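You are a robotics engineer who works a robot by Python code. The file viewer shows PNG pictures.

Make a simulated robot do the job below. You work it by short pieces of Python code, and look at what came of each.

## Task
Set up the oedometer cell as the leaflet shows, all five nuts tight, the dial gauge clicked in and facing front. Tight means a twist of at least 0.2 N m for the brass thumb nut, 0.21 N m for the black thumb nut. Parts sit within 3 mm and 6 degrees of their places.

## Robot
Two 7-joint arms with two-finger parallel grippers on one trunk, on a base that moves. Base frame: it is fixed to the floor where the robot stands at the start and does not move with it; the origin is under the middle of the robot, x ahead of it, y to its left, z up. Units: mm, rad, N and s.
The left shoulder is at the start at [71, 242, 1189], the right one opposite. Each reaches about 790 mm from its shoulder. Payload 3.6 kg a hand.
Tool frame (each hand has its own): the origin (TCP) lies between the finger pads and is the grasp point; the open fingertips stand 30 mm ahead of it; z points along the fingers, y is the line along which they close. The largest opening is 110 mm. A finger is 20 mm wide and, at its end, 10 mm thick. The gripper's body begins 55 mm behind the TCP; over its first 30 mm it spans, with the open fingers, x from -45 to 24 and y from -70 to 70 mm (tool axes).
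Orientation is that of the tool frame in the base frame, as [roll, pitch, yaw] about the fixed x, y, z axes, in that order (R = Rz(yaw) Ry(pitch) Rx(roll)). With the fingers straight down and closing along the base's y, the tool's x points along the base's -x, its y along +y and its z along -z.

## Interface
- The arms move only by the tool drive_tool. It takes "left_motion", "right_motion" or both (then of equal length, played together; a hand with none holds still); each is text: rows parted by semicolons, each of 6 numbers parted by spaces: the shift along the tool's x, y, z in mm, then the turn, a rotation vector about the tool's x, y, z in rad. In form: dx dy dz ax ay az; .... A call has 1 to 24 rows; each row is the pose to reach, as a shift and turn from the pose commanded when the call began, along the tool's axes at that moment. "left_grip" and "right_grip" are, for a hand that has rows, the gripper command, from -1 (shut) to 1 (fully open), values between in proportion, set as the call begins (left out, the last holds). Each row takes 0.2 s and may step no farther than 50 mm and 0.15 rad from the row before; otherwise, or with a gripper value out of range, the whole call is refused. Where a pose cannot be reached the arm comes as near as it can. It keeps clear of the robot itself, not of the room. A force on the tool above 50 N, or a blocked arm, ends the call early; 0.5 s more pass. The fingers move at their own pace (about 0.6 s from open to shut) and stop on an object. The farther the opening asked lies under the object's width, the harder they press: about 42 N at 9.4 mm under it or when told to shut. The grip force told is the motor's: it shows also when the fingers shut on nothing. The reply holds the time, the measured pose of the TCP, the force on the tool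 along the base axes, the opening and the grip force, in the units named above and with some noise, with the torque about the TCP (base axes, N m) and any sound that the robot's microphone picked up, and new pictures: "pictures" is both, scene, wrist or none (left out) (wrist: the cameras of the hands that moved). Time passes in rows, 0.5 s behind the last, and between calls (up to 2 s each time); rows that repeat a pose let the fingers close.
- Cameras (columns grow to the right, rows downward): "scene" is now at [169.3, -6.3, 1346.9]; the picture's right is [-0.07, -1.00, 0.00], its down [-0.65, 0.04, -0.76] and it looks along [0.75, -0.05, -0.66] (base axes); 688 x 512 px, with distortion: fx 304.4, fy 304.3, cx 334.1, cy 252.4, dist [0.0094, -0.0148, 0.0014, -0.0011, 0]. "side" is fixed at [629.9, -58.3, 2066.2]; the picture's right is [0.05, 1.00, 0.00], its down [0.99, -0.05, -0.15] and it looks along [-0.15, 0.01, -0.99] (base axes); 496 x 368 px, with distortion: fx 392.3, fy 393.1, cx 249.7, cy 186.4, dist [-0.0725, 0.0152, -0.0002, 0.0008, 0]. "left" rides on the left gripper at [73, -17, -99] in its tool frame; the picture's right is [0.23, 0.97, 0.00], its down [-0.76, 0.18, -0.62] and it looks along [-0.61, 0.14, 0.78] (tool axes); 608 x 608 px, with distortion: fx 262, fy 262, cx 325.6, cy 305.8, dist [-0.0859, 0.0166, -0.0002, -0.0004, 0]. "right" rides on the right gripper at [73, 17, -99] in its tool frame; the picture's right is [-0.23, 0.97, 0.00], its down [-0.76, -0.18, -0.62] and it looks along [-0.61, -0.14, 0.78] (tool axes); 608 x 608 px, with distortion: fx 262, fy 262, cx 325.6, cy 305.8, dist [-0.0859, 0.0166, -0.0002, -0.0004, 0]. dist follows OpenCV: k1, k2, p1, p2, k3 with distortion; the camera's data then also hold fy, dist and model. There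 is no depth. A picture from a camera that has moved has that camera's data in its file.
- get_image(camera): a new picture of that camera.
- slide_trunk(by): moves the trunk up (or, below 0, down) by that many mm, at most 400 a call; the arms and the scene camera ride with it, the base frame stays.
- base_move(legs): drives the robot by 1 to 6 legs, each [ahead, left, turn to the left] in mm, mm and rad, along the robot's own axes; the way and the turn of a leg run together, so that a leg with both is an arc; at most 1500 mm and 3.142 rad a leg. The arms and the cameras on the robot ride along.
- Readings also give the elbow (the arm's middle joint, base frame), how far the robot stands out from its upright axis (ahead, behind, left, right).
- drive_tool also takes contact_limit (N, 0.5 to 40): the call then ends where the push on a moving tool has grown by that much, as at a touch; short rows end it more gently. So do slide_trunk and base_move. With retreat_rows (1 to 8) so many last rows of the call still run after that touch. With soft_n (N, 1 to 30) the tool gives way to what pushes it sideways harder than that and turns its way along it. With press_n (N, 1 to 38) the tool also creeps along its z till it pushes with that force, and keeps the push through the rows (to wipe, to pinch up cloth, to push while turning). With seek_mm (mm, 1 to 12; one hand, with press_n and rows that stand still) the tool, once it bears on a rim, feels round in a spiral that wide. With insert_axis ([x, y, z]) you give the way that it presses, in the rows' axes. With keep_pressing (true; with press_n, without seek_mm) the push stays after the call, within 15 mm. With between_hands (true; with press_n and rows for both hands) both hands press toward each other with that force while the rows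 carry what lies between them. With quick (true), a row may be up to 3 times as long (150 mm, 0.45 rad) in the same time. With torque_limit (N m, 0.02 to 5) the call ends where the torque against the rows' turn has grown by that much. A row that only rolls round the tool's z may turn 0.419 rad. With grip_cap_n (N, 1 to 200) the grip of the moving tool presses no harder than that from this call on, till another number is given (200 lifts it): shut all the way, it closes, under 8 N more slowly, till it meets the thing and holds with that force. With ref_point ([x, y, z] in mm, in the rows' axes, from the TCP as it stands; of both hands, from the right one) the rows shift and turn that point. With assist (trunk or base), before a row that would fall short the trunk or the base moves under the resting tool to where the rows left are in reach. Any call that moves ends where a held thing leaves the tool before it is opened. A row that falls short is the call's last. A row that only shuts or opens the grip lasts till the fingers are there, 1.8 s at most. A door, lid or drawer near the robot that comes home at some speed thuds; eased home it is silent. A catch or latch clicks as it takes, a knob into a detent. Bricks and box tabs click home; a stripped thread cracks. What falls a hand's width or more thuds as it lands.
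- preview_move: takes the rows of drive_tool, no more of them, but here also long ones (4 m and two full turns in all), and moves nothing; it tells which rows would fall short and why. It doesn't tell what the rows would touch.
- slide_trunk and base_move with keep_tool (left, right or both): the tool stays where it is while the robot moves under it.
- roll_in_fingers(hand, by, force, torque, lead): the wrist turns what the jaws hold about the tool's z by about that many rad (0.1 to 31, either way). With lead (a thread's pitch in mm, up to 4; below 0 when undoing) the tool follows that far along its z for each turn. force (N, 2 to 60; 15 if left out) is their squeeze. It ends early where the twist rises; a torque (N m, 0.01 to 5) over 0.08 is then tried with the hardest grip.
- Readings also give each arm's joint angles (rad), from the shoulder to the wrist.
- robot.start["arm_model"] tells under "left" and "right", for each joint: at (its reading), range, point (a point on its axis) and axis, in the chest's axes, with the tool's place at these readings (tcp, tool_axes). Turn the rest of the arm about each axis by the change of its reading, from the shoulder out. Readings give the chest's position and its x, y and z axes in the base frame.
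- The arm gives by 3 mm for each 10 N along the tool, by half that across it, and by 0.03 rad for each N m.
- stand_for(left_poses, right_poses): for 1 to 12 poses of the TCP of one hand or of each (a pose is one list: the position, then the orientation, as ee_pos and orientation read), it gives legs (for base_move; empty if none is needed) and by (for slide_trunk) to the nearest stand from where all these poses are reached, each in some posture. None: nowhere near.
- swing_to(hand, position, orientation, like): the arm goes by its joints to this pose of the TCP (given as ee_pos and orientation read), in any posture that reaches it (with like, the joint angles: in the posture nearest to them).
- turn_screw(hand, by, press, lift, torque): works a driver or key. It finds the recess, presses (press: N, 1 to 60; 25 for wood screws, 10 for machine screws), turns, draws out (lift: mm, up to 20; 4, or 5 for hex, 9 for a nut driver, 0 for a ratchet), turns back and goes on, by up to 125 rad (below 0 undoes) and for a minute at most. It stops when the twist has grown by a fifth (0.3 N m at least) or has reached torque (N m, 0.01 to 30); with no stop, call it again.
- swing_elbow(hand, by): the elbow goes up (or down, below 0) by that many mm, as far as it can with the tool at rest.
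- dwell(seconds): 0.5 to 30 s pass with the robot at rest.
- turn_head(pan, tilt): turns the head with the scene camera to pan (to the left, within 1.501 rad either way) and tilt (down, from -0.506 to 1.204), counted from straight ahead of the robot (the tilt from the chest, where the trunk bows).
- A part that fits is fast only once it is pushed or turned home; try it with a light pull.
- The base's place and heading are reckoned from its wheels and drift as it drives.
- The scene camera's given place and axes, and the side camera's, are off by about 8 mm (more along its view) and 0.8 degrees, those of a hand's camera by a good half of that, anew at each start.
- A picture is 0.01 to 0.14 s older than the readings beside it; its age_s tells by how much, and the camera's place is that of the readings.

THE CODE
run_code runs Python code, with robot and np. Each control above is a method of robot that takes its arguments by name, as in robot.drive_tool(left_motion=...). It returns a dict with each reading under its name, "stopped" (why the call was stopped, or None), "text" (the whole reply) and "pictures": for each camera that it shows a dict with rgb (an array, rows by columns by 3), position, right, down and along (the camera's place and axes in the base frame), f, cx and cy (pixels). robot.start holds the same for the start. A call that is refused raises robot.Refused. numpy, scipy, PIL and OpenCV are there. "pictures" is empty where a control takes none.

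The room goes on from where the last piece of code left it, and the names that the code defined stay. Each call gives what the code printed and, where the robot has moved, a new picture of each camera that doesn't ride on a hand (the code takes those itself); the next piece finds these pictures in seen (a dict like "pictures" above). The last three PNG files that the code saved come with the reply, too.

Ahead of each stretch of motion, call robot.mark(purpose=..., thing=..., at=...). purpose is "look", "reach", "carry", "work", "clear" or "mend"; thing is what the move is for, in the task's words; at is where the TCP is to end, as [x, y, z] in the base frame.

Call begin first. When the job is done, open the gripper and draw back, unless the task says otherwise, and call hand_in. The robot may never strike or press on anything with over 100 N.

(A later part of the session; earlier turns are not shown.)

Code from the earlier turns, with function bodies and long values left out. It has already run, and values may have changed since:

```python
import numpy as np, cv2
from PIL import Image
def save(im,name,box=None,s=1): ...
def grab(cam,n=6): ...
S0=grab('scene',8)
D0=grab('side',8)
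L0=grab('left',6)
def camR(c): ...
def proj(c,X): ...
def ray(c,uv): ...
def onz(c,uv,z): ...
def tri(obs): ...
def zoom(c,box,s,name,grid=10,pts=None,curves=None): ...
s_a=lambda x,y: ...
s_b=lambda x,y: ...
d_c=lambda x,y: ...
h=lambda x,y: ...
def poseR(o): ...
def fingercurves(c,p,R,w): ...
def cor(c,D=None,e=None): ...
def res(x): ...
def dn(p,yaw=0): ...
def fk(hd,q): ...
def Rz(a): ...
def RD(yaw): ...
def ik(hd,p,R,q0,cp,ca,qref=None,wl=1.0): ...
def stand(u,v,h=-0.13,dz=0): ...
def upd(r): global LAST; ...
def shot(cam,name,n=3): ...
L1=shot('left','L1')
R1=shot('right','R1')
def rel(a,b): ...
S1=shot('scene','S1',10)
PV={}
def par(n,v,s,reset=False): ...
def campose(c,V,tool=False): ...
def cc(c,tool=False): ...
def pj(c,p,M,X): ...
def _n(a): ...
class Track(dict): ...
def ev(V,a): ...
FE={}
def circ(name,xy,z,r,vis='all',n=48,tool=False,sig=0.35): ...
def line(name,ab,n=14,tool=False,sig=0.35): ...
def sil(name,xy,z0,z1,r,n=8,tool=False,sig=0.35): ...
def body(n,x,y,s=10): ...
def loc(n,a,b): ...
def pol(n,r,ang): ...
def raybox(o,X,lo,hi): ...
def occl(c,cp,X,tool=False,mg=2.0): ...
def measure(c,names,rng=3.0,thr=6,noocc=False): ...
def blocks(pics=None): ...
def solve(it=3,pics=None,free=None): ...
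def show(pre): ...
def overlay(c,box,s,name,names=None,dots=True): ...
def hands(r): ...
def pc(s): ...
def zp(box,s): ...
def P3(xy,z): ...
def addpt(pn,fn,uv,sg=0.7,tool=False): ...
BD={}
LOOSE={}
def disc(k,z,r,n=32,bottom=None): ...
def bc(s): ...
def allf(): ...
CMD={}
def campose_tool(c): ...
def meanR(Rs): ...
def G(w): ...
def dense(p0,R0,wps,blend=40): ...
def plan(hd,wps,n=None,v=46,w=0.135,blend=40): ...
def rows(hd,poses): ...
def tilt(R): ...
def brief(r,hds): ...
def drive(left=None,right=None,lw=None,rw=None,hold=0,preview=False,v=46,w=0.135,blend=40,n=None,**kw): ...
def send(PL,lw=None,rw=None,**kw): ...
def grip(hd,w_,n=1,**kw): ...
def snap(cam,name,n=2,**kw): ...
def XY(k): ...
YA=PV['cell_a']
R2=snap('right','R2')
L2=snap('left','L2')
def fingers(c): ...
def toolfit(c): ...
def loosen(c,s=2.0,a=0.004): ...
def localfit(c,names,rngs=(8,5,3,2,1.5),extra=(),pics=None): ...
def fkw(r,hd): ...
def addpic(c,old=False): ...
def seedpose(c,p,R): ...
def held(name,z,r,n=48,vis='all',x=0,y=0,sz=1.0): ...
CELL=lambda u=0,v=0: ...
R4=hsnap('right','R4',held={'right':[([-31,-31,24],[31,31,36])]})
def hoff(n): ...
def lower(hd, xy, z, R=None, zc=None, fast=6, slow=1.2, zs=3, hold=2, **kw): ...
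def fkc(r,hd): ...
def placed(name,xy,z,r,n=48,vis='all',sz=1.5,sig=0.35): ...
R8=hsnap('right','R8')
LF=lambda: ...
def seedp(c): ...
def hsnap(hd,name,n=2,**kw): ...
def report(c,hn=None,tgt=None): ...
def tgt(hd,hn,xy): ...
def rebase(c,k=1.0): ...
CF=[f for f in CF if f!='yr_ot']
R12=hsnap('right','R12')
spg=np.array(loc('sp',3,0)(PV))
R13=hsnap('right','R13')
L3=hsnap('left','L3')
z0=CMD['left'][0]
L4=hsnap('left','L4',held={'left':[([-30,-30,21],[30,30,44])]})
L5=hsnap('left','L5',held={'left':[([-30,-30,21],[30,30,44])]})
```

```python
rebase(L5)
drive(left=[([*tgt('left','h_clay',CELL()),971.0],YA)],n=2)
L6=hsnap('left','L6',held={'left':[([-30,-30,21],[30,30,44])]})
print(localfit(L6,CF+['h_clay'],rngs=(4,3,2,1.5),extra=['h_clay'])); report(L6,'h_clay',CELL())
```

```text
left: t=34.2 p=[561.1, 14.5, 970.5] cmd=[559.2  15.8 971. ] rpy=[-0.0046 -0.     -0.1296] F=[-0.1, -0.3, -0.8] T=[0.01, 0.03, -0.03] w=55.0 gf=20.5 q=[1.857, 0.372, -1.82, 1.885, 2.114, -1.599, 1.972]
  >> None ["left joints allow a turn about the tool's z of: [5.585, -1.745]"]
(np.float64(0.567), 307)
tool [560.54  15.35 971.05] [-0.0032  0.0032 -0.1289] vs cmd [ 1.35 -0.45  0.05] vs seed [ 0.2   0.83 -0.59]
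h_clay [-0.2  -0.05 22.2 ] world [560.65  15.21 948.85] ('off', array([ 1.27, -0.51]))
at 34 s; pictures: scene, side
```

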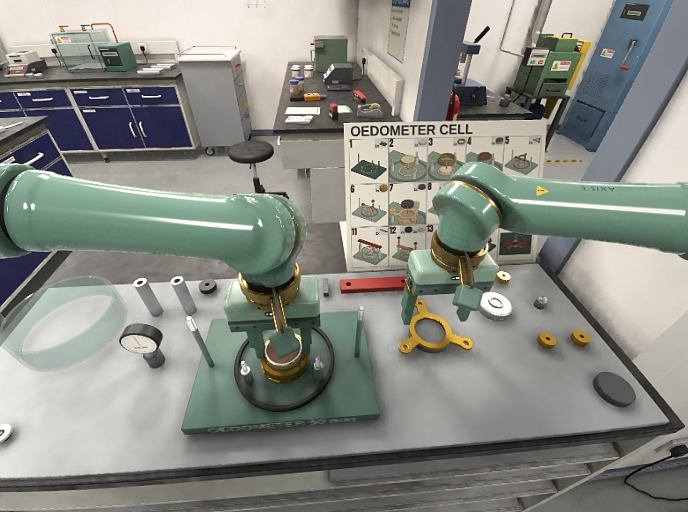

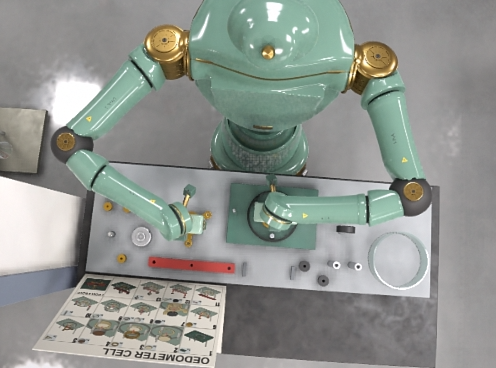

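```python
def spider(n,tool=False,z=None):
    sg=-1 if tool else 1
    names=[]; z=z or n+'_z'
    ctr=lambda V:(V[n+'_x'],V[n+'_y'])
    circ(n+'_i',ctr,z,'sp_ri',n=40,tool=tool); names.append(n+'_i')
    def f(V,t,cp=None):
        a=t+V[n+'_a']; return np.c_[V[n+'_x']+V['sp_ro']*np.cos(a),V[n+'_y']+V['sp_ro']*np.sin(a),np.full(len(t),V[z])]
    FE[n+'_o']=dict(f=f,ts=lambda V,cp:np.concatenate([k*2*np.pi/3+np.linspace(0.35,1.74,12) for k in range(3)]),tool=tool,sig=0.5); names.append(n+'_o')
    for k in range(3):
        an=k*2*np.pi/3
        def f(V,t,cp=None,an=an):
            x,y=pol(n,'sp_R',an)(V); a=t+V[n+'_a']+an; return np.c_[x+V['sp_re']*np.cos(a),y+V['sp_re']*np.sin(a),np.full(len(t),V[z])]
        FE[f'{n}_e{k}']=dict(f=f,ts=lambda V,cp:np.linspace(-2.1,2.1,18),tool=tool,sig=0.4); names.append(f'{n}_e{k}')
        for s in (1,-1):
            def ab(V,cp,an=an,s=s):
                q=lambda r:[*loc(n,r*np.cos(an)-s*V['sp_hw']*np.sin(an),r*np.sin(an)+s*V['sp_hw']*np.cos(an))(V),V[z]]
                return q(36),q(49)
            line(f'{n}_a{k}{s}',ab,5,tool,0.6); names.append(f'{n}_a{k}{s}')
    for q in names: FE[q]['col']=[0.7,0,-0.7] if q!=n+'_i' else [0.8,0.3,-0.5]
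    return names
par('sp_R',58.2,0.5);par('sp_hw',7,1); PV['sp_ro']=35; PV['sp_re']=11
LOOSE['sp']=spider('sp')
for rng in (4,2.5,1.5):
    measure(R13,LF()+CF,rng)
    for c in (R1,L1,S1,R4,R2): measure(c,LOOSE['sp'],min(rng,2))
    print(solve(2))
show('sp_ m_right m_left cell pl_ mat'); report(R13)
overlay(R13,(180,150,480,370),5,'a.png');
# clear wall
par('gl_t',4,2)
circ('gl_to',BD['gl'],'gl_z','gl_r',n=72); circ('gl_bo',BD['gl'],'mat','gl_r',n=72)
a=overlay(S1,(0,260,150,385),5,None,['gl_to','gl_bo']); b=overlay(L1,(405,205,535,330),5,None,['gl_to','gl_bo'])
Image.fromarray(np.hstack([a,b])).save('b.png')
overlay(D0,(355,220,445,300),10,'c.png',['gl_to','gl_bo']);
```

```text
(np.float64(0.542), 11489)
(np.float64(0.536), 11491)
(np.float64(0.533), 11474)
m_left0=2.89(0.12)  m_left1=-3.58(0.26)  m_left2=5.12(0.44)  m_left3=-0.0021(0.00069)  m_left4=0.0132(0.00077)  m_left5=0.0019(0.00063)  m_right0=-0.00(0.11)  m_right1=-2.69(0.25)  m_right2=-1.26(0.44)  m_right3=-0.0041(0.0005)  m_right4=0.0041(0.00064)  m_right5=-0.0098(0.00061)  mat=896.90(0.48)  cell_x=559.52(0.39)  cell_y=15.43(0.3)  cell_a=-0.1290(0.00078)  pl_z=916.57(0.44)  pl_hx=86.93(0.12)  pl_hy=129.51(0.18)  sp_x=568.44(0.43)  sp_y=-228.48(0.43)  sp_a=-0.1283(0.001)  sp_z=913.37(0.45)  sp_ri=25.58(0.048)  sp_ro=35.28(0.07)  sp_re=10.65(0.042)  sp_R=58.04(0.11)  sp_hw=8.25(0.062)
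tool [ 572.54 -230.49  970.23] [ 0.0013  0.0034 -0.1264] vs cmd [ 1.01 -1.61 -1.77] vs seed [ 0.31  0.29 -0.9 ]
at 34 s; pictures: a.png, b.png, c.png
```

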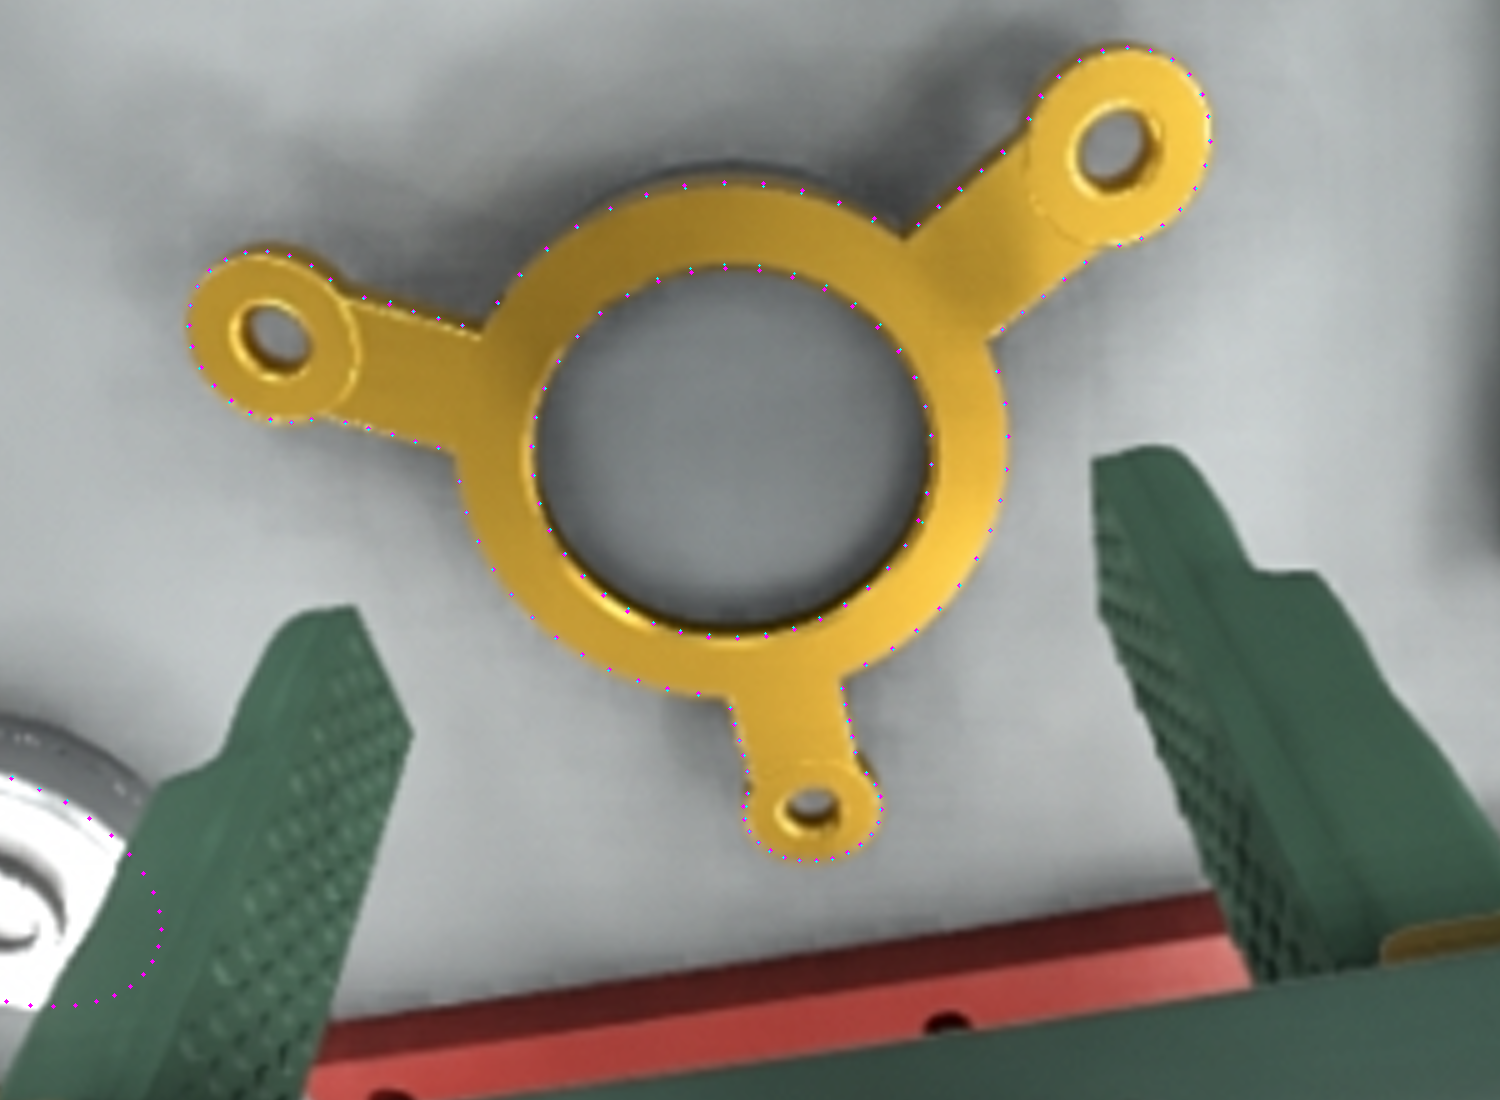

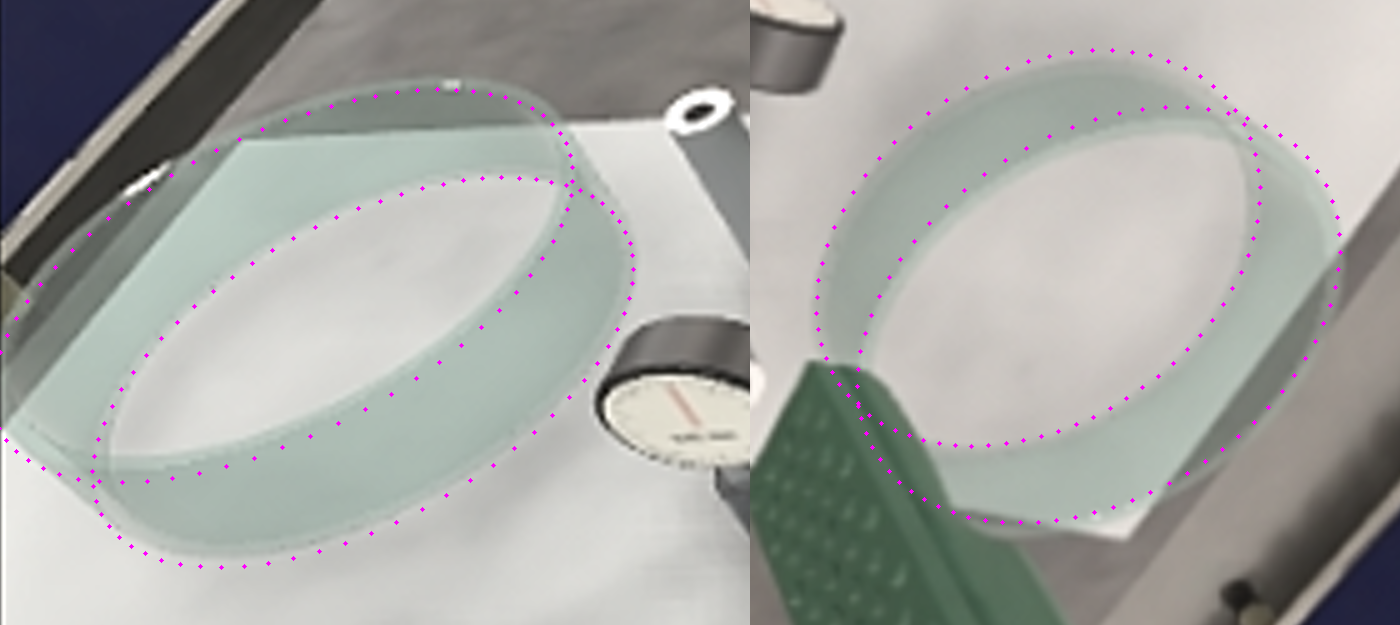

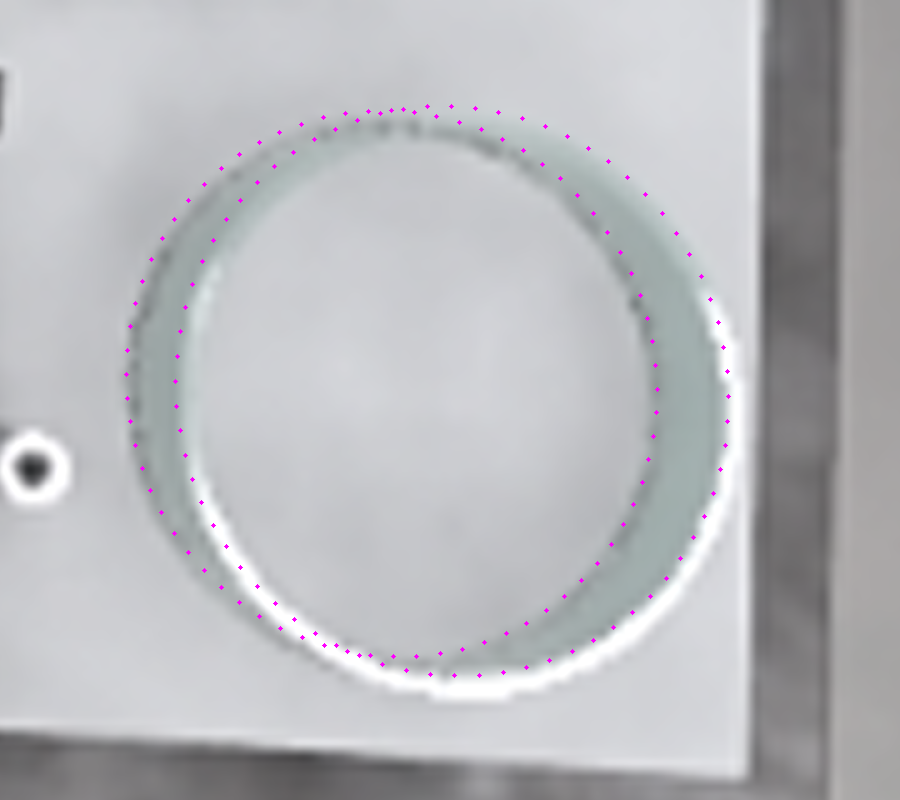

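```python
par('gl_ri',76.5,2); PV['gl_x']=705; PV['gl_y']=370; PV['gl_z']=947
circ('gl_to',BD['gl'],'gl_z','gl_r',n=72,vis='far0',sig=0.6); circ('gl_bo',BD['gl'],'mat','gl_r',n=72,vis='near',sig=0.6)
circ('gl_ti',BD['gl'],'gl_z','gl_ri',n=72,vis='near0',sig=0.6); circ('gl_bi',BD['gl'],'mat','gl_ri',n=72,vis='far',sig=0.6)
GLF=['gl_to','gl_bo','gl_ti','gl_bi']
for f in GLF: FE[f]['col']=[1.2,-0.3,-0.1]
for rng in (3,2,1.5):
    for c in (S0,S1,L0,L1,L2,D0): measure(c,GLF,rng,thr=2.5)
    print(solve(2,free=lambda k:k.startswith('gl_')))
show('gl_')
a=overlay(S1,(0,260,150,385),5,None,GLF); b=overlay(L1,(405,205,535,330),5,None,GLF)
Image.fromarray(np.hstack([a,b])).save('b.png')
circ('t_a',BD['sp'],908.4,'sp_ro',vis='near',n=72); circ('t_b',BD['sp'],'mat',33,vis='near',n=72)
a=overlay(R8,(330,305,440,365),7,None,['t_a','t_b']); b=overlay(R2,(255,315,365,375),7,None,['t_a','t_b'])
c_=overlay(R4,(20,290,130,350),7,None,['t_a','t_b']); d=overlay(S1,(385,305,495,365),7,None,['t_a','t_b'])
Image.fromarray(np.vstack([np.hstack([a,b]),np.hstack([c_,d])])).save('a.png')
```

```text
(np.float64(0.602), 591)
(np.float64(0.528), 588)
(np.float64(0.448), 578)
gl_x=706.20(0.19)  gl_y=369.74(0.18)  gl_z=946.99(0.33)  gl_r=81.08(0.19)  gl_t=4.00(-1)  gl_ri=77.30(0.16)
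at 34 s; pictures: b.png, a.png
```

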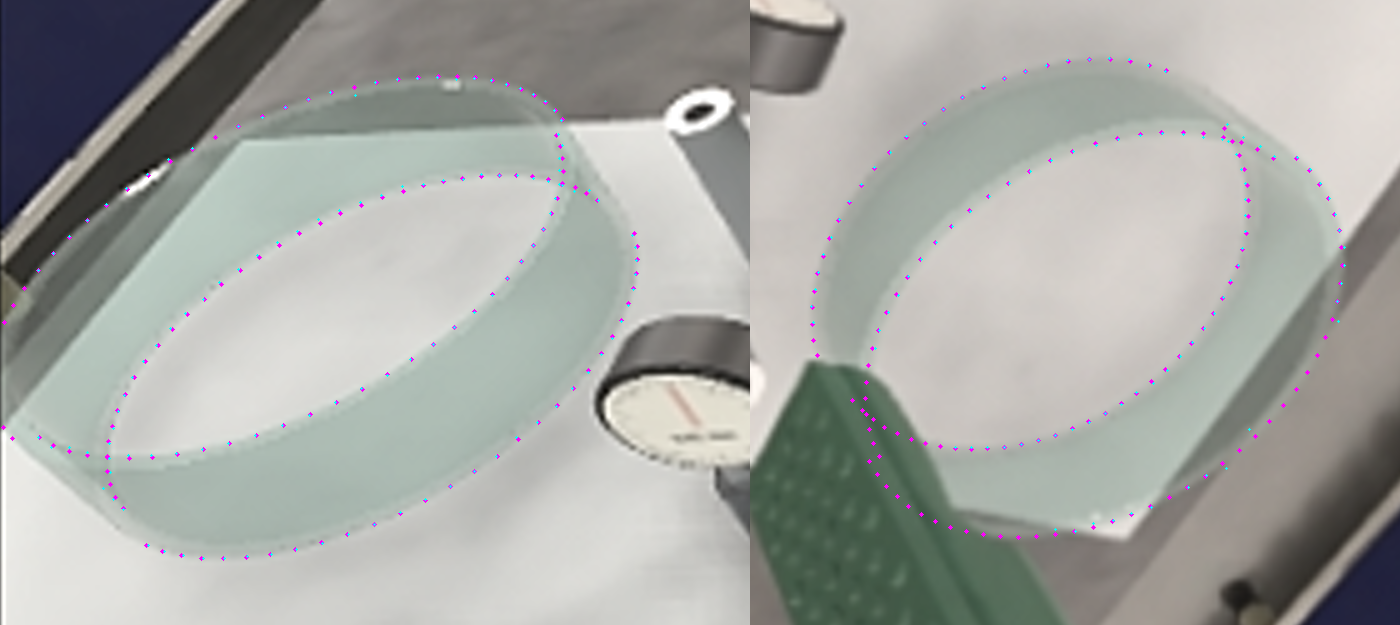

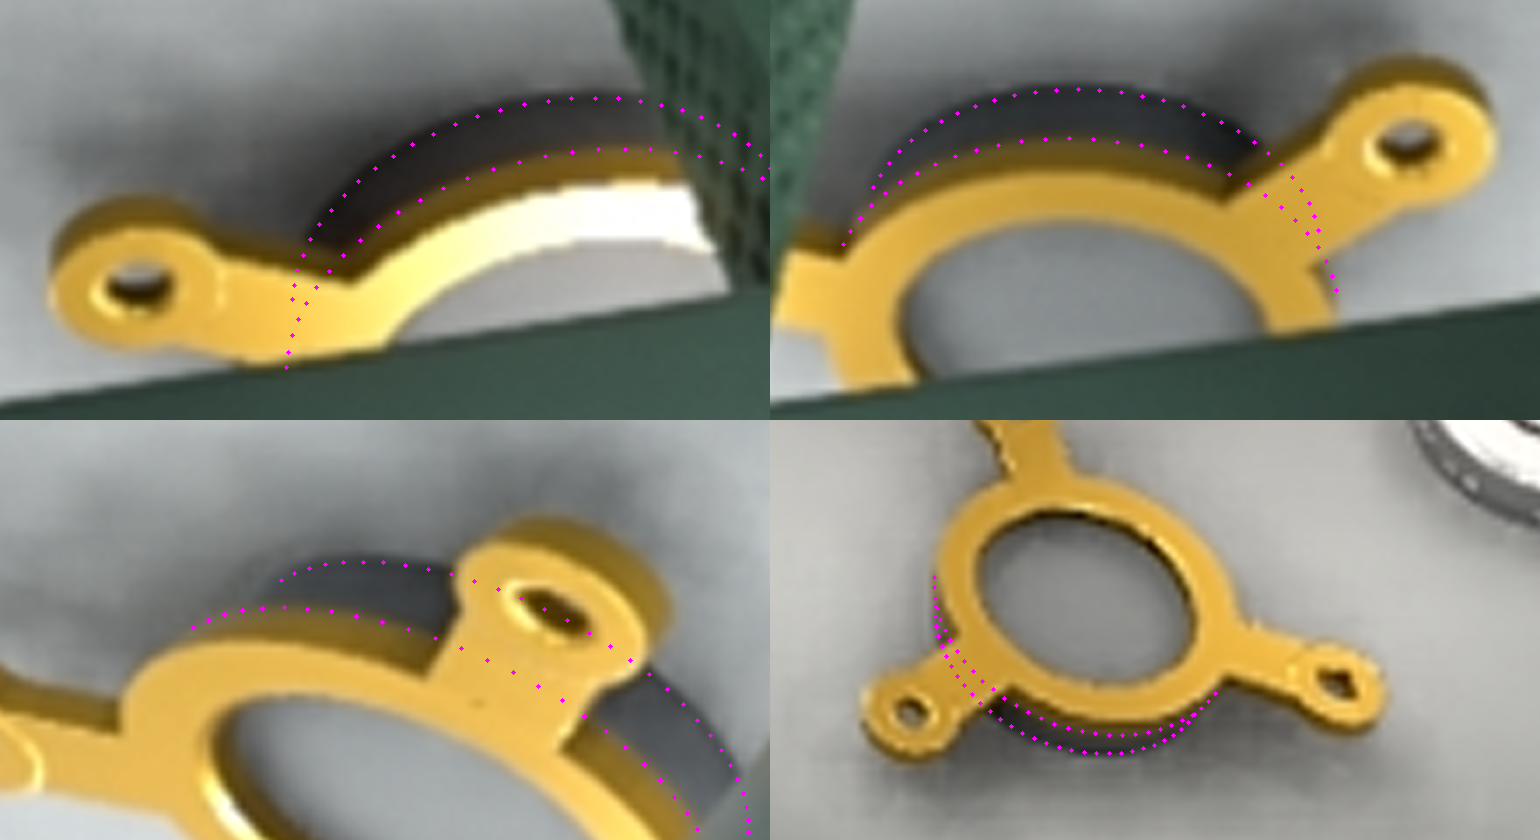

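```python
robot.mark(purpose='clear',thing='specimen ring',at=[*CELL(),1085])
grip('left',66)
L7=hsnap('left','L7')
placed('p_clay',CELL(),948.8,'clay_ri')
print(localfit(L7,CF+['p_clay'],rngs=(5,3,2,1.5),extra=['p_clay'])); show('p_clay'); print(CELL())
rebase(L7,0.7); rebase(R13,0.8)
YA=PV['cell_a']; U=np.array([np.cos(YA),np.sin(YA)]); Vv=np.array([-np.sin(YA),np.cos(YA)])
glp=XY('gl')-79.2*U
spg=np.array(loc('sp',3,0)(PV))
z0=CMD['left'][0]
wl=[([*z0[:2],1090],YA),([*glp,1090],YA-np.pi/2),([*glp,1010],YA-np.pi/2)]
wr=[([*spg,955],YA),([*spg,936],YA)]
drive(left=wl,right=wr,blend=60,preview=True)
robot.mark(purpose='reach',thing='three-armed clamp',at=[*spg,936])
drive(left=wl,right=wr,blend=60)
R14=hsnap('right','R14'); L8=hsnap('left','L8')
print(localfit(R14,LF(),rngs=(5,3,2,1.5))); report(R14); print(spg)
overlay(R14,(130,150,500,400),4,'a.png');
overlay(L8,(0,0,608,420),2.4,'b.png',GLF+LF()+CF);
```

```text
left: t=34.8 p=[560.2, 14.0, 972.4] cmd=[559.2  15.8 971. ] rpy=[-0.0046  0.002  -0.1296] F=[-0.2, 0.2, 0.5] T=[0.01, 0.0, -0.01] w=66.0 gf=0.1 q=[1.857, 0.374, -1.82, 1.887, 2.115, -1.6, 1.972]
  >> None ['left_mean force: [0.03, -0.14, -0.67]', 'right_mean force: [-0.14, -0.17, 0.17]', "left joints allow a turn about the tool's z of: [5.585, -1.745]"]
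(np.float64(0.35), 310)
p_clay_x=560.89(0.092)  p_clay_y=15.05(0.054)  p_clay_z=948.17(0.15)
[559.51749331  15.43499234]
18 every row is in reach
left: t=38.8 p=[627.2, 379.1, 1012.6] cmd=[ 627.7  379.9 1010. ] rpy=[ 0.0006 -0.004  -1.7006] F=[-1.1, 0.2, 0.6] T=[-0.03, 0.01, 0.0] w=66.0 gf=0.1 q=[1.553, 1.326, -1.351, 1.845, 2.222, -2.012, -0.38]
right: t=38.8 p=[570.9, -228.4, 934.9] cmd=[ 571.4 -228.9  936. ] rpy=[-0.0016  0.     -0.1286] F=[0.1, 0.0, -0.3] T=[-0.05, 0.04, 0.0] w=82.5 gf=0.0 q=[1.705, 0.745, -1.772, 1.869, -2.131, 1.649, -2.515]
  >> None ["left joints allow a turn about the tool's z of: [2.618, -3.491]", "right joints allow a turn about the tool's z of: [5.934, -0.524]"]
(np.float64(0.743), 182)
tool [ 570.38 -228.76  934.66] [ 0.0014  0.0002 -0.1268] vs cmd [-1.04  0.1  -1.34] vs seed [-0.13  0.18 -1.01]
[ 571.4175669  -228.86349709]
at 39 s; pictures: scene, side, a.png, b.png
```

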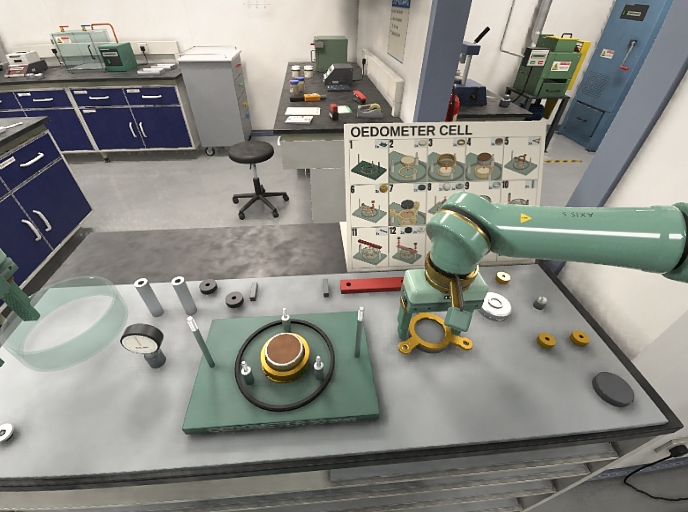

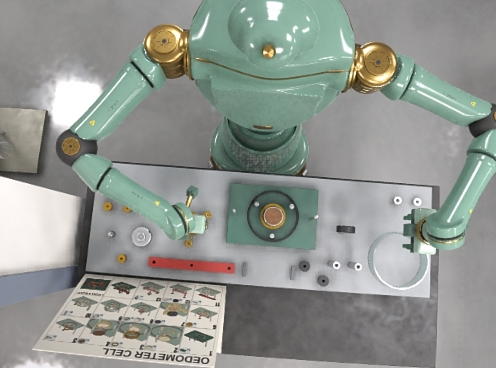

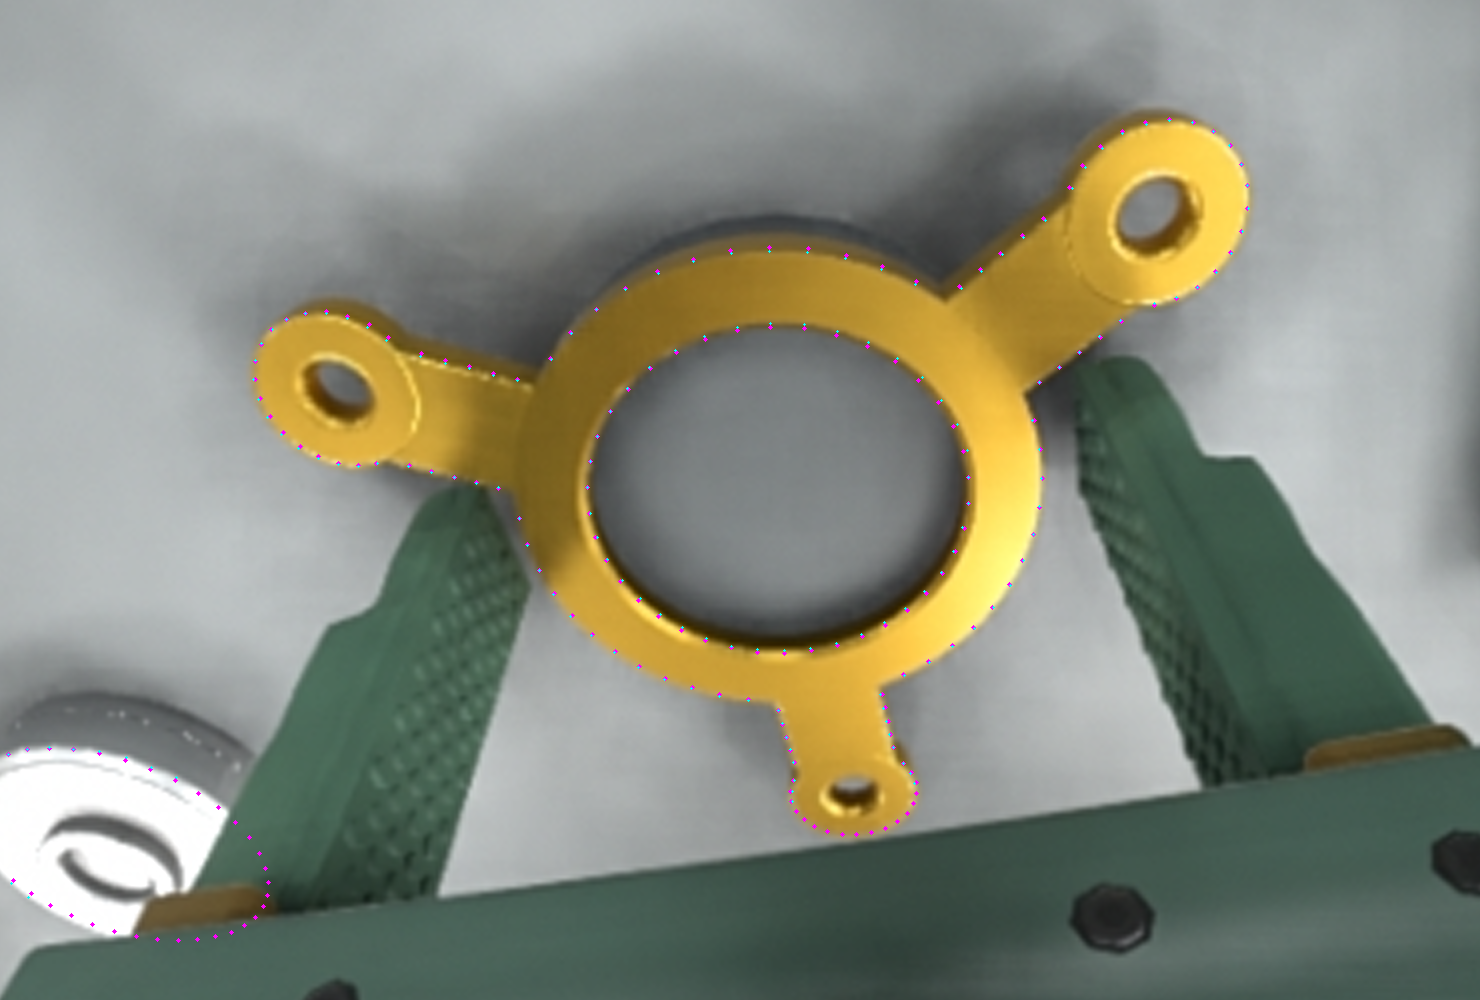

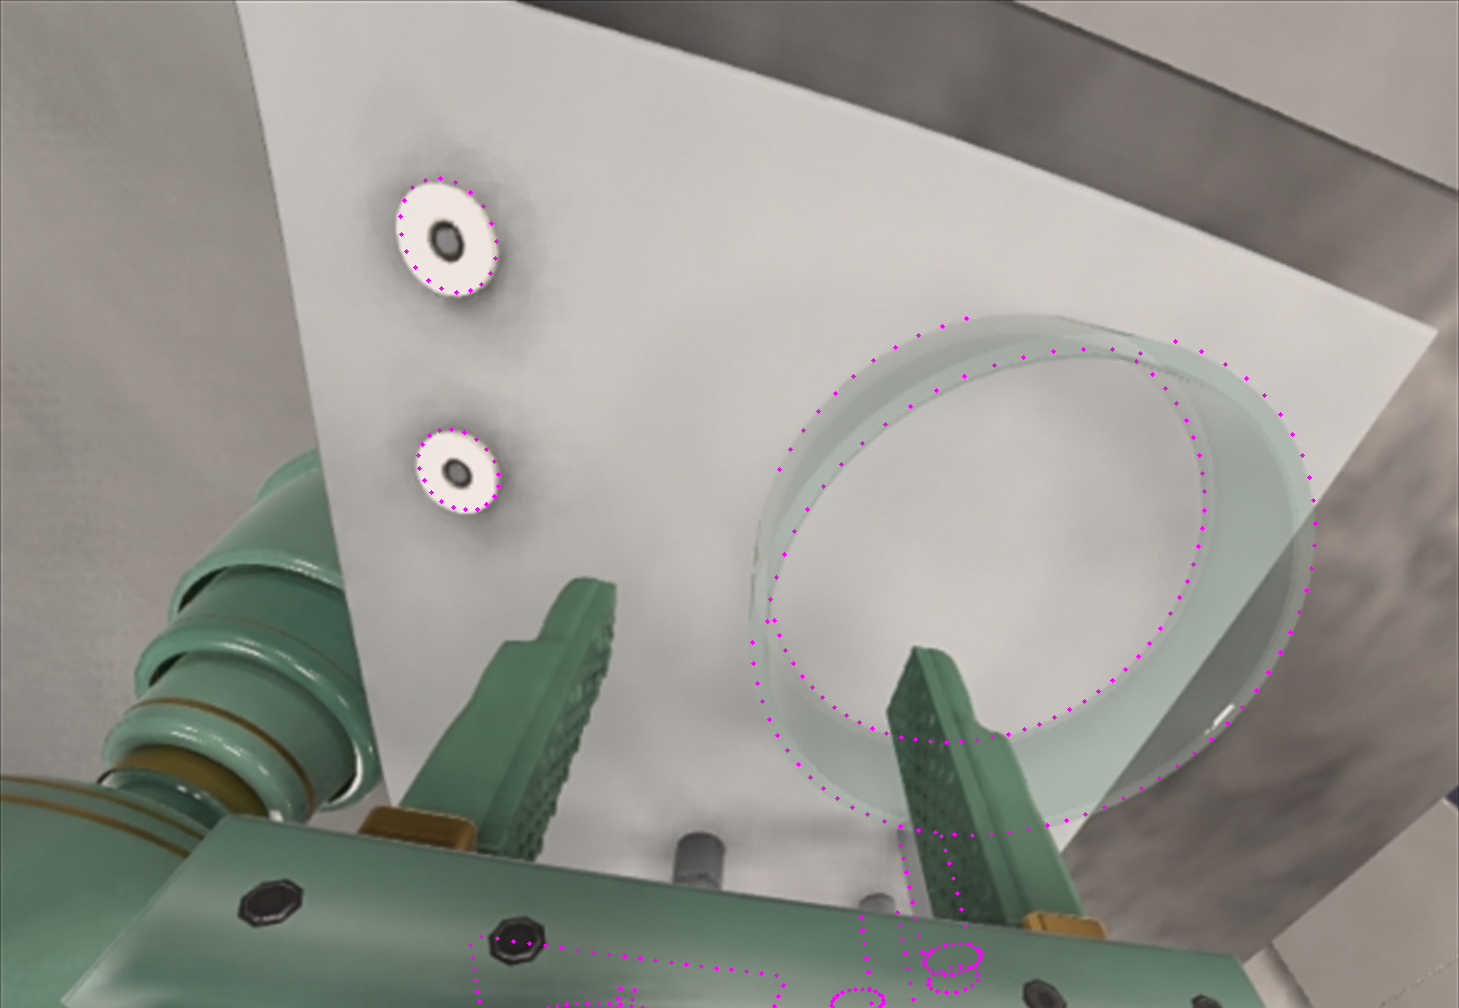

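```python
grip('right',65)
SPF=LOOSE.pop('sp')
rebase(R14,0.7)
dst=CELL(2,0)
robot.mark(purpose='carry',thing='three-armed clamp',at=[*dst,975])
z0=CMD['right'][0]
drive(right=[([*z0[:2],1090],YA),([*dst,1090],YA),([*dst,1001],YA)],blend=55)
R15=hsnap('right','R15',held={'right':[([-38,-38,19],[40,38,29]),([10,-64,19],[45,64,29]),([-70,-12,19],[-30,12,29])]})
par('h_sp_x',2,3,True);par('h_sp_y',0,1,True);par('h_sp_z',21.3,1,True);par('h_sp_a',np.pi,0.03,True)
HSP=spider('h_sp',tool=True)
print(localfit(R15,CF+HSP,rngs=(6,4,3,2,1.5),extra=['h_sp'])); report(R15,'h_sp',CELL())
def hyaw(c,n):
    p,R=toolfit(c); a=PV[n+'_a']; d=R@[np.cos(a),np.sin(a),0]; return np.arctan2(d[1],d[0])
print('yaw err',hyaw(R15,'h_sp')-PV['cell_a'])
overlay(R15,(130,120,500,400),4,'a.png');
```

```text
right: t=39.4 p=[571.3, -228.4, 934.6] cmd=[ 571.4 -228.9  936. ] rpy=[ 0.0006  0.     -0.1286] F=[-0.3, -0.9, 0.9] T=[0.02, -0.05, 0.0] w=69.5 gf=20.7 q=[1.705, 0.744, -1.772, 1.866, -2.131, 1.648, -2.517]
  >> None ['left_mean force: [0.01, -0.19, 0.2]', 'right_mean force: [-0.03, 0.17, 0.35]', "right joints allow a turn about the tool's z of: [5.934, -0.524]"]
right: t=42.3 p=[562.0, 16.3, 1002.8] cmd=[ 561.5   15.2 1001. ] rpy=[-0.0016  0.     -0.1286] F=[0.2, -0.6, -1.9] T=[0.01, -0.03, 0.02] w=69.5 gf=21.0 q=[1.785, 0.068, -1.649, 1.602, -2.065, 1.808, -2.189]
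  >> None ["right joints allow a turn about the tool's z of: [5.585, -0.873]"]
(np.float64(0.582), 280)
tool [ 562.3    16.9  1001.53] [-0.0013  0.0015 -0.1288] vs cmd [0.8  1.73 0.53] vs seed [ 0.24  1.2  -0.78]
h_sp [ 2.28  0.07 20.54] world [560.01  17.24 981.  ] ('off', array([0.5 , 1.81]))
yaw err 0.0006813576930916332
at 42 s; pictures: scene, side, a.png
```

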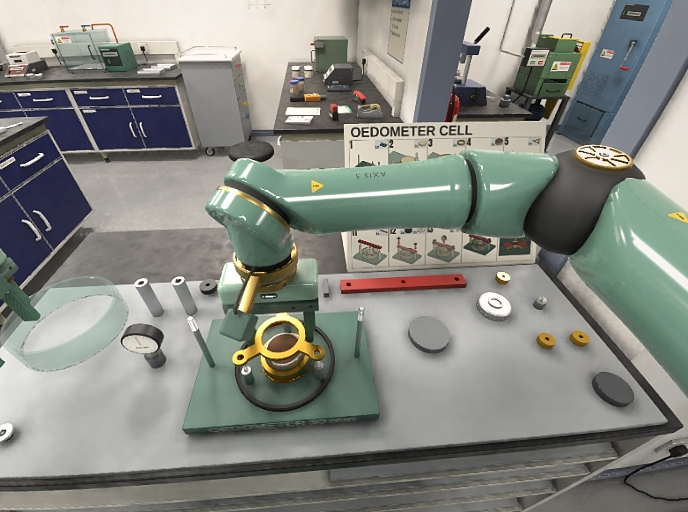

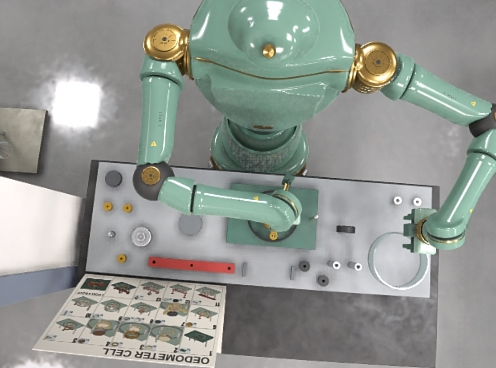

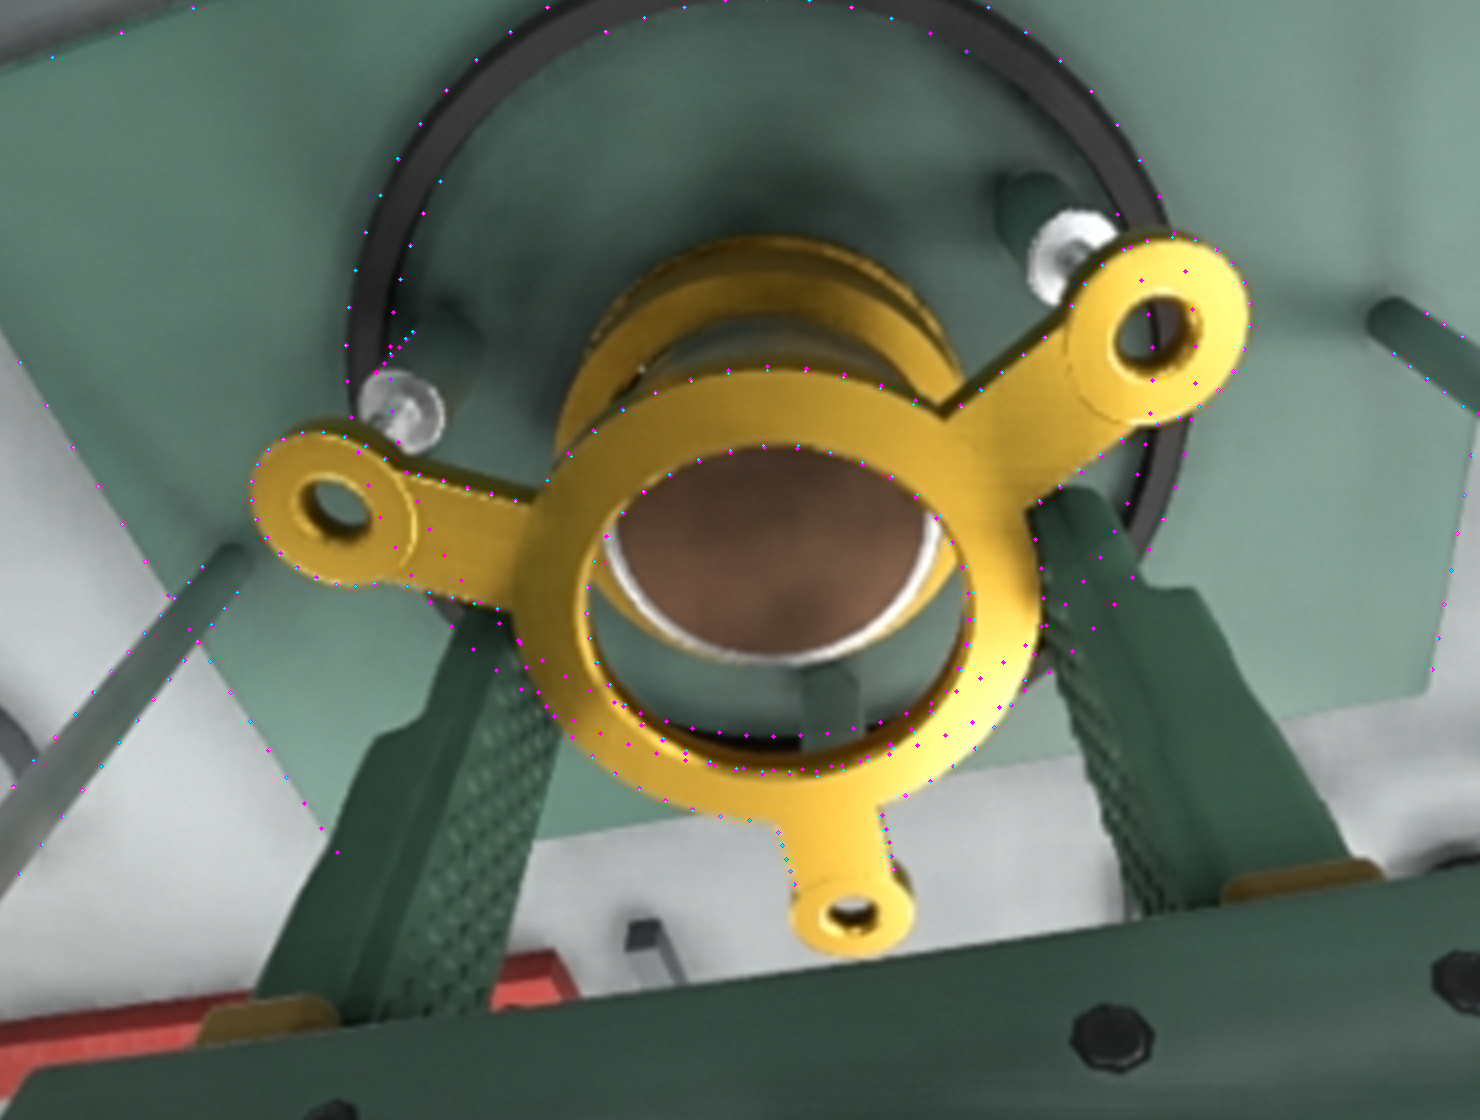

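```python
rebase(R15,0.75)
drive(right=[([*tgt('right','h_sp',CELL()),996],YA)],n=2)
SPH={'right':[([-38,-38,19],[40,38,29]),([10,-64,19],[45,64,29]),([-70,-12,19],[-30,12,29])]}
R16=hsnap('right','R16',held=SPH)
print(localfit(R16,CF+HSP,rngs=(5,3,2,1.5),extra=['h_sp'])); report(R16,'h_sp',CELL()); print('yaw err',hyaw(R16,'h_sp')-PV['cell_a'])
overlay(R16,(130,120,500,400),4,'a.png',names=['sttL','sttR','stsL','stsR']);
```

```text
right: t=43.0 p=[563.4, 13.6, 994.9] cmd=[561.8  15.1 996. ] rpy=[-0.0016  0.     -0.1286] F=[0.6, -0.7, -1.3] T=[-0.05, -0.02, -0.01] w=69.5 gf=20.7 q=[1.775, 0.073, -1.656, 1.607, -2.07, 1.796, -2.183]
  >> None ["right joints allow a turn about the tool's z of: [5.585, -0.873]"]
(np.float64(0.56), 288)
tool [562.48  14.55 995.28] [-0.002   0.0011 -0.1288] vs cmd [ 0.71 -0.53 -0.72] vs seed [-0.23  0.67 -0.73]
h_sp [ 2.35  0.15 20.31] world [560.14  14.96 974.96] ('off', array([ 0.62, -0.47]))
yaw err 0.000967601721851119
at 43 s; pictures: scene, side, a.png
```

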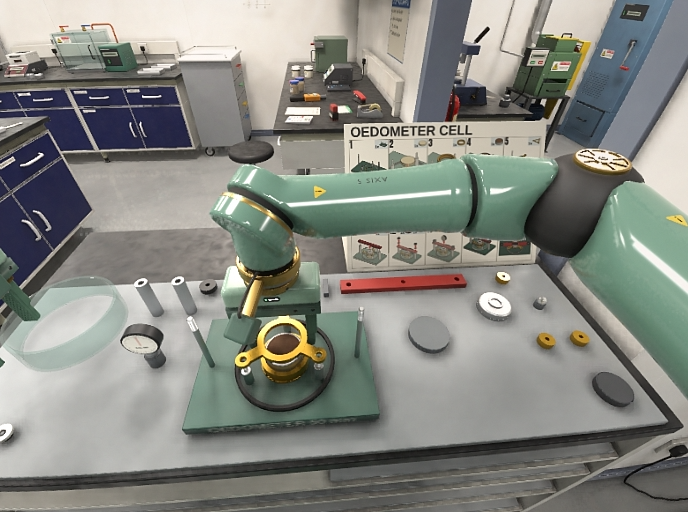

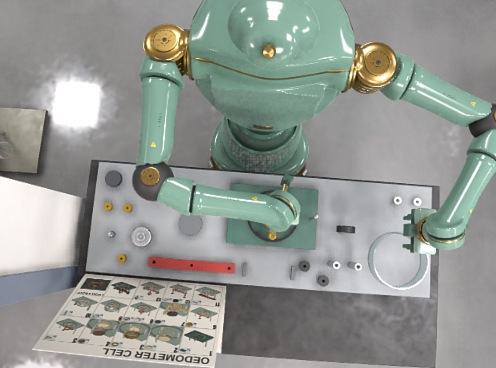

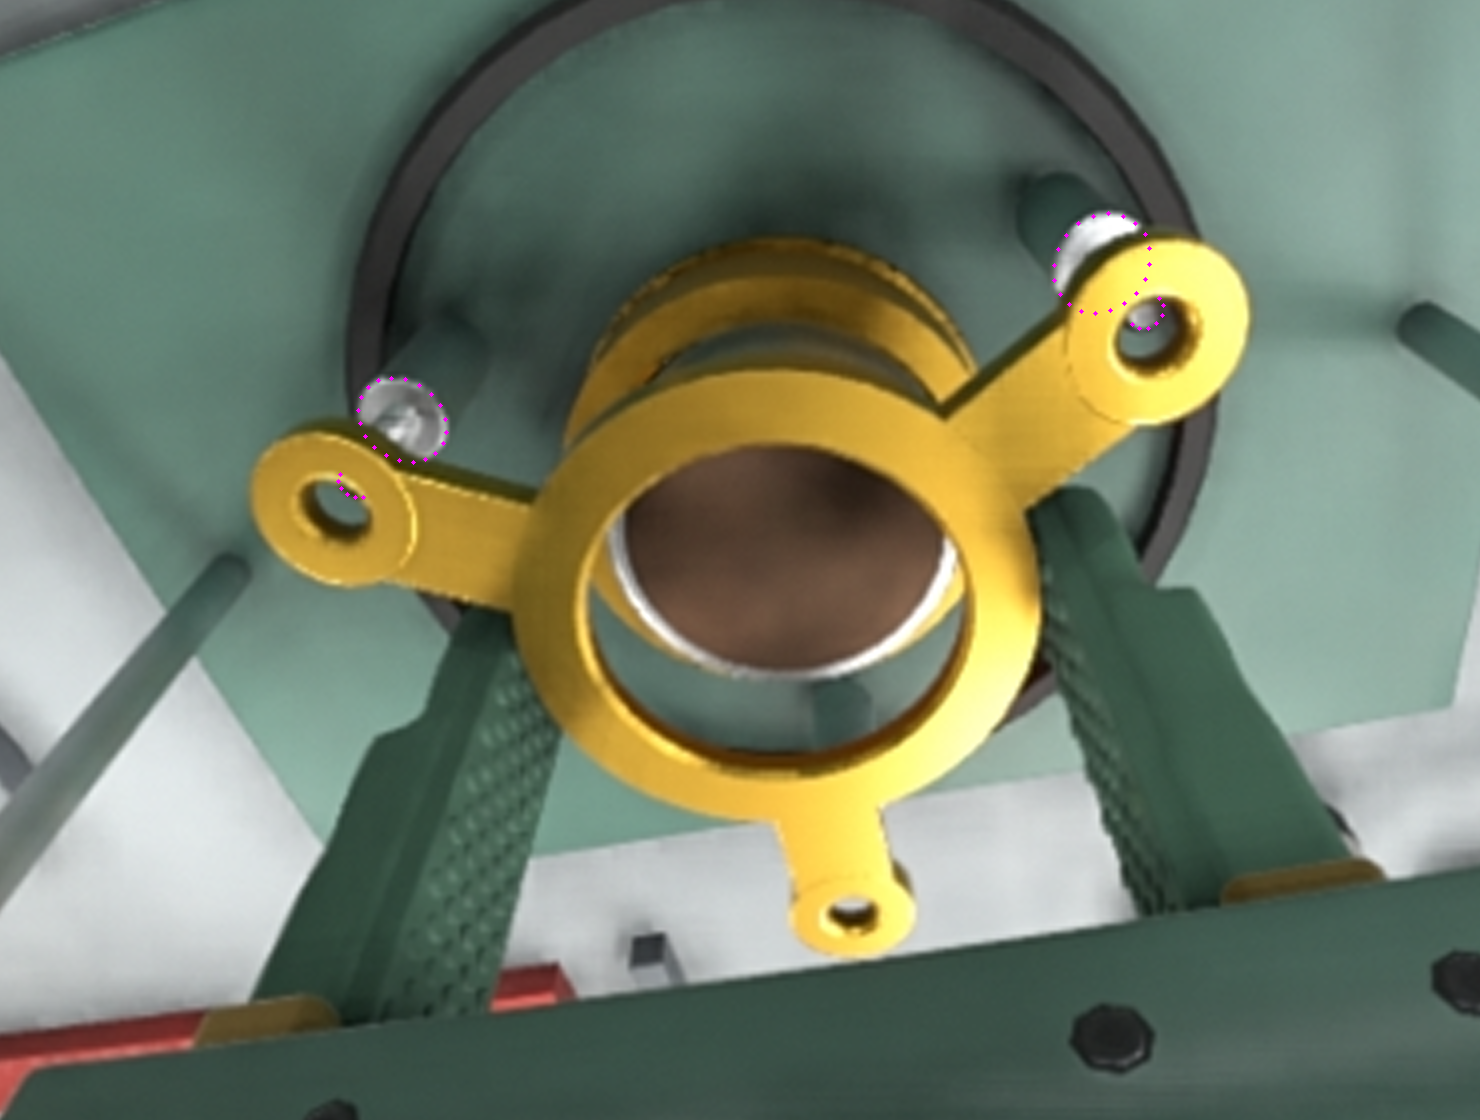

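```python
rebase(R16,1.0)
xy=tgt('right','h_sp',CELL()); R_=CMD['right'][1]
zs=[994.2,992.7,991,988,984,980,977,975.4,974.2,973,973,973]
r=send({'right':[(np.r_[xy,z],R_) for z in zs]},contact_limit=7)
R17=hsnap('right','R17',held=SPH)
print(localfit(R17,CF+HSP,rngs=(5,3,2,1.5),extra=['h_sp'])); report(R17,'h_sp',CELL()); print('yaw err',hyaw(R17,'h_sp')-PV['cell_a'])
overlay(R17,(130,120,500,400),4,'a.png',names=['sttL','sttR','stsL','stsR']);
```

```text
right: t=45.6 p=[560.7, 13.4, 975.4] cmd=[561.8  15.  973. ] rpy=[-0.0016  0.     -0.1286] F=[0.5, -0.7, -1.4] T=[-0.03, -0.03, 0.05] w=69.5 gf=20.2 q=[1.738, 0.073, -1.681, 1.611, -2.093, 1.761, -2.159]
  >> None ['left_mean force: [-0.01, -0.25, 0.18]', 'right_mean force: [0.24, 0.28, -1.98]', "right joints allow a turn about the tool's z of: [5.585, -0.873]"]
(np.float64(0.578), 303)
tool [561.    14.66 974.69] [-0.0018  0.0012 -0.1293] vs cmd [-0.82 -0.33  1.69] vs seed [ 0.42  1.36 -1.09]
h_sp [ 2.28  0.02 20.37] world [558.72  14.94 954.33] ('off', array([-0.8, -0.5]))
yaw err -0.0008242515652500948
at 46 s; pictures: scene, side, a.png
```

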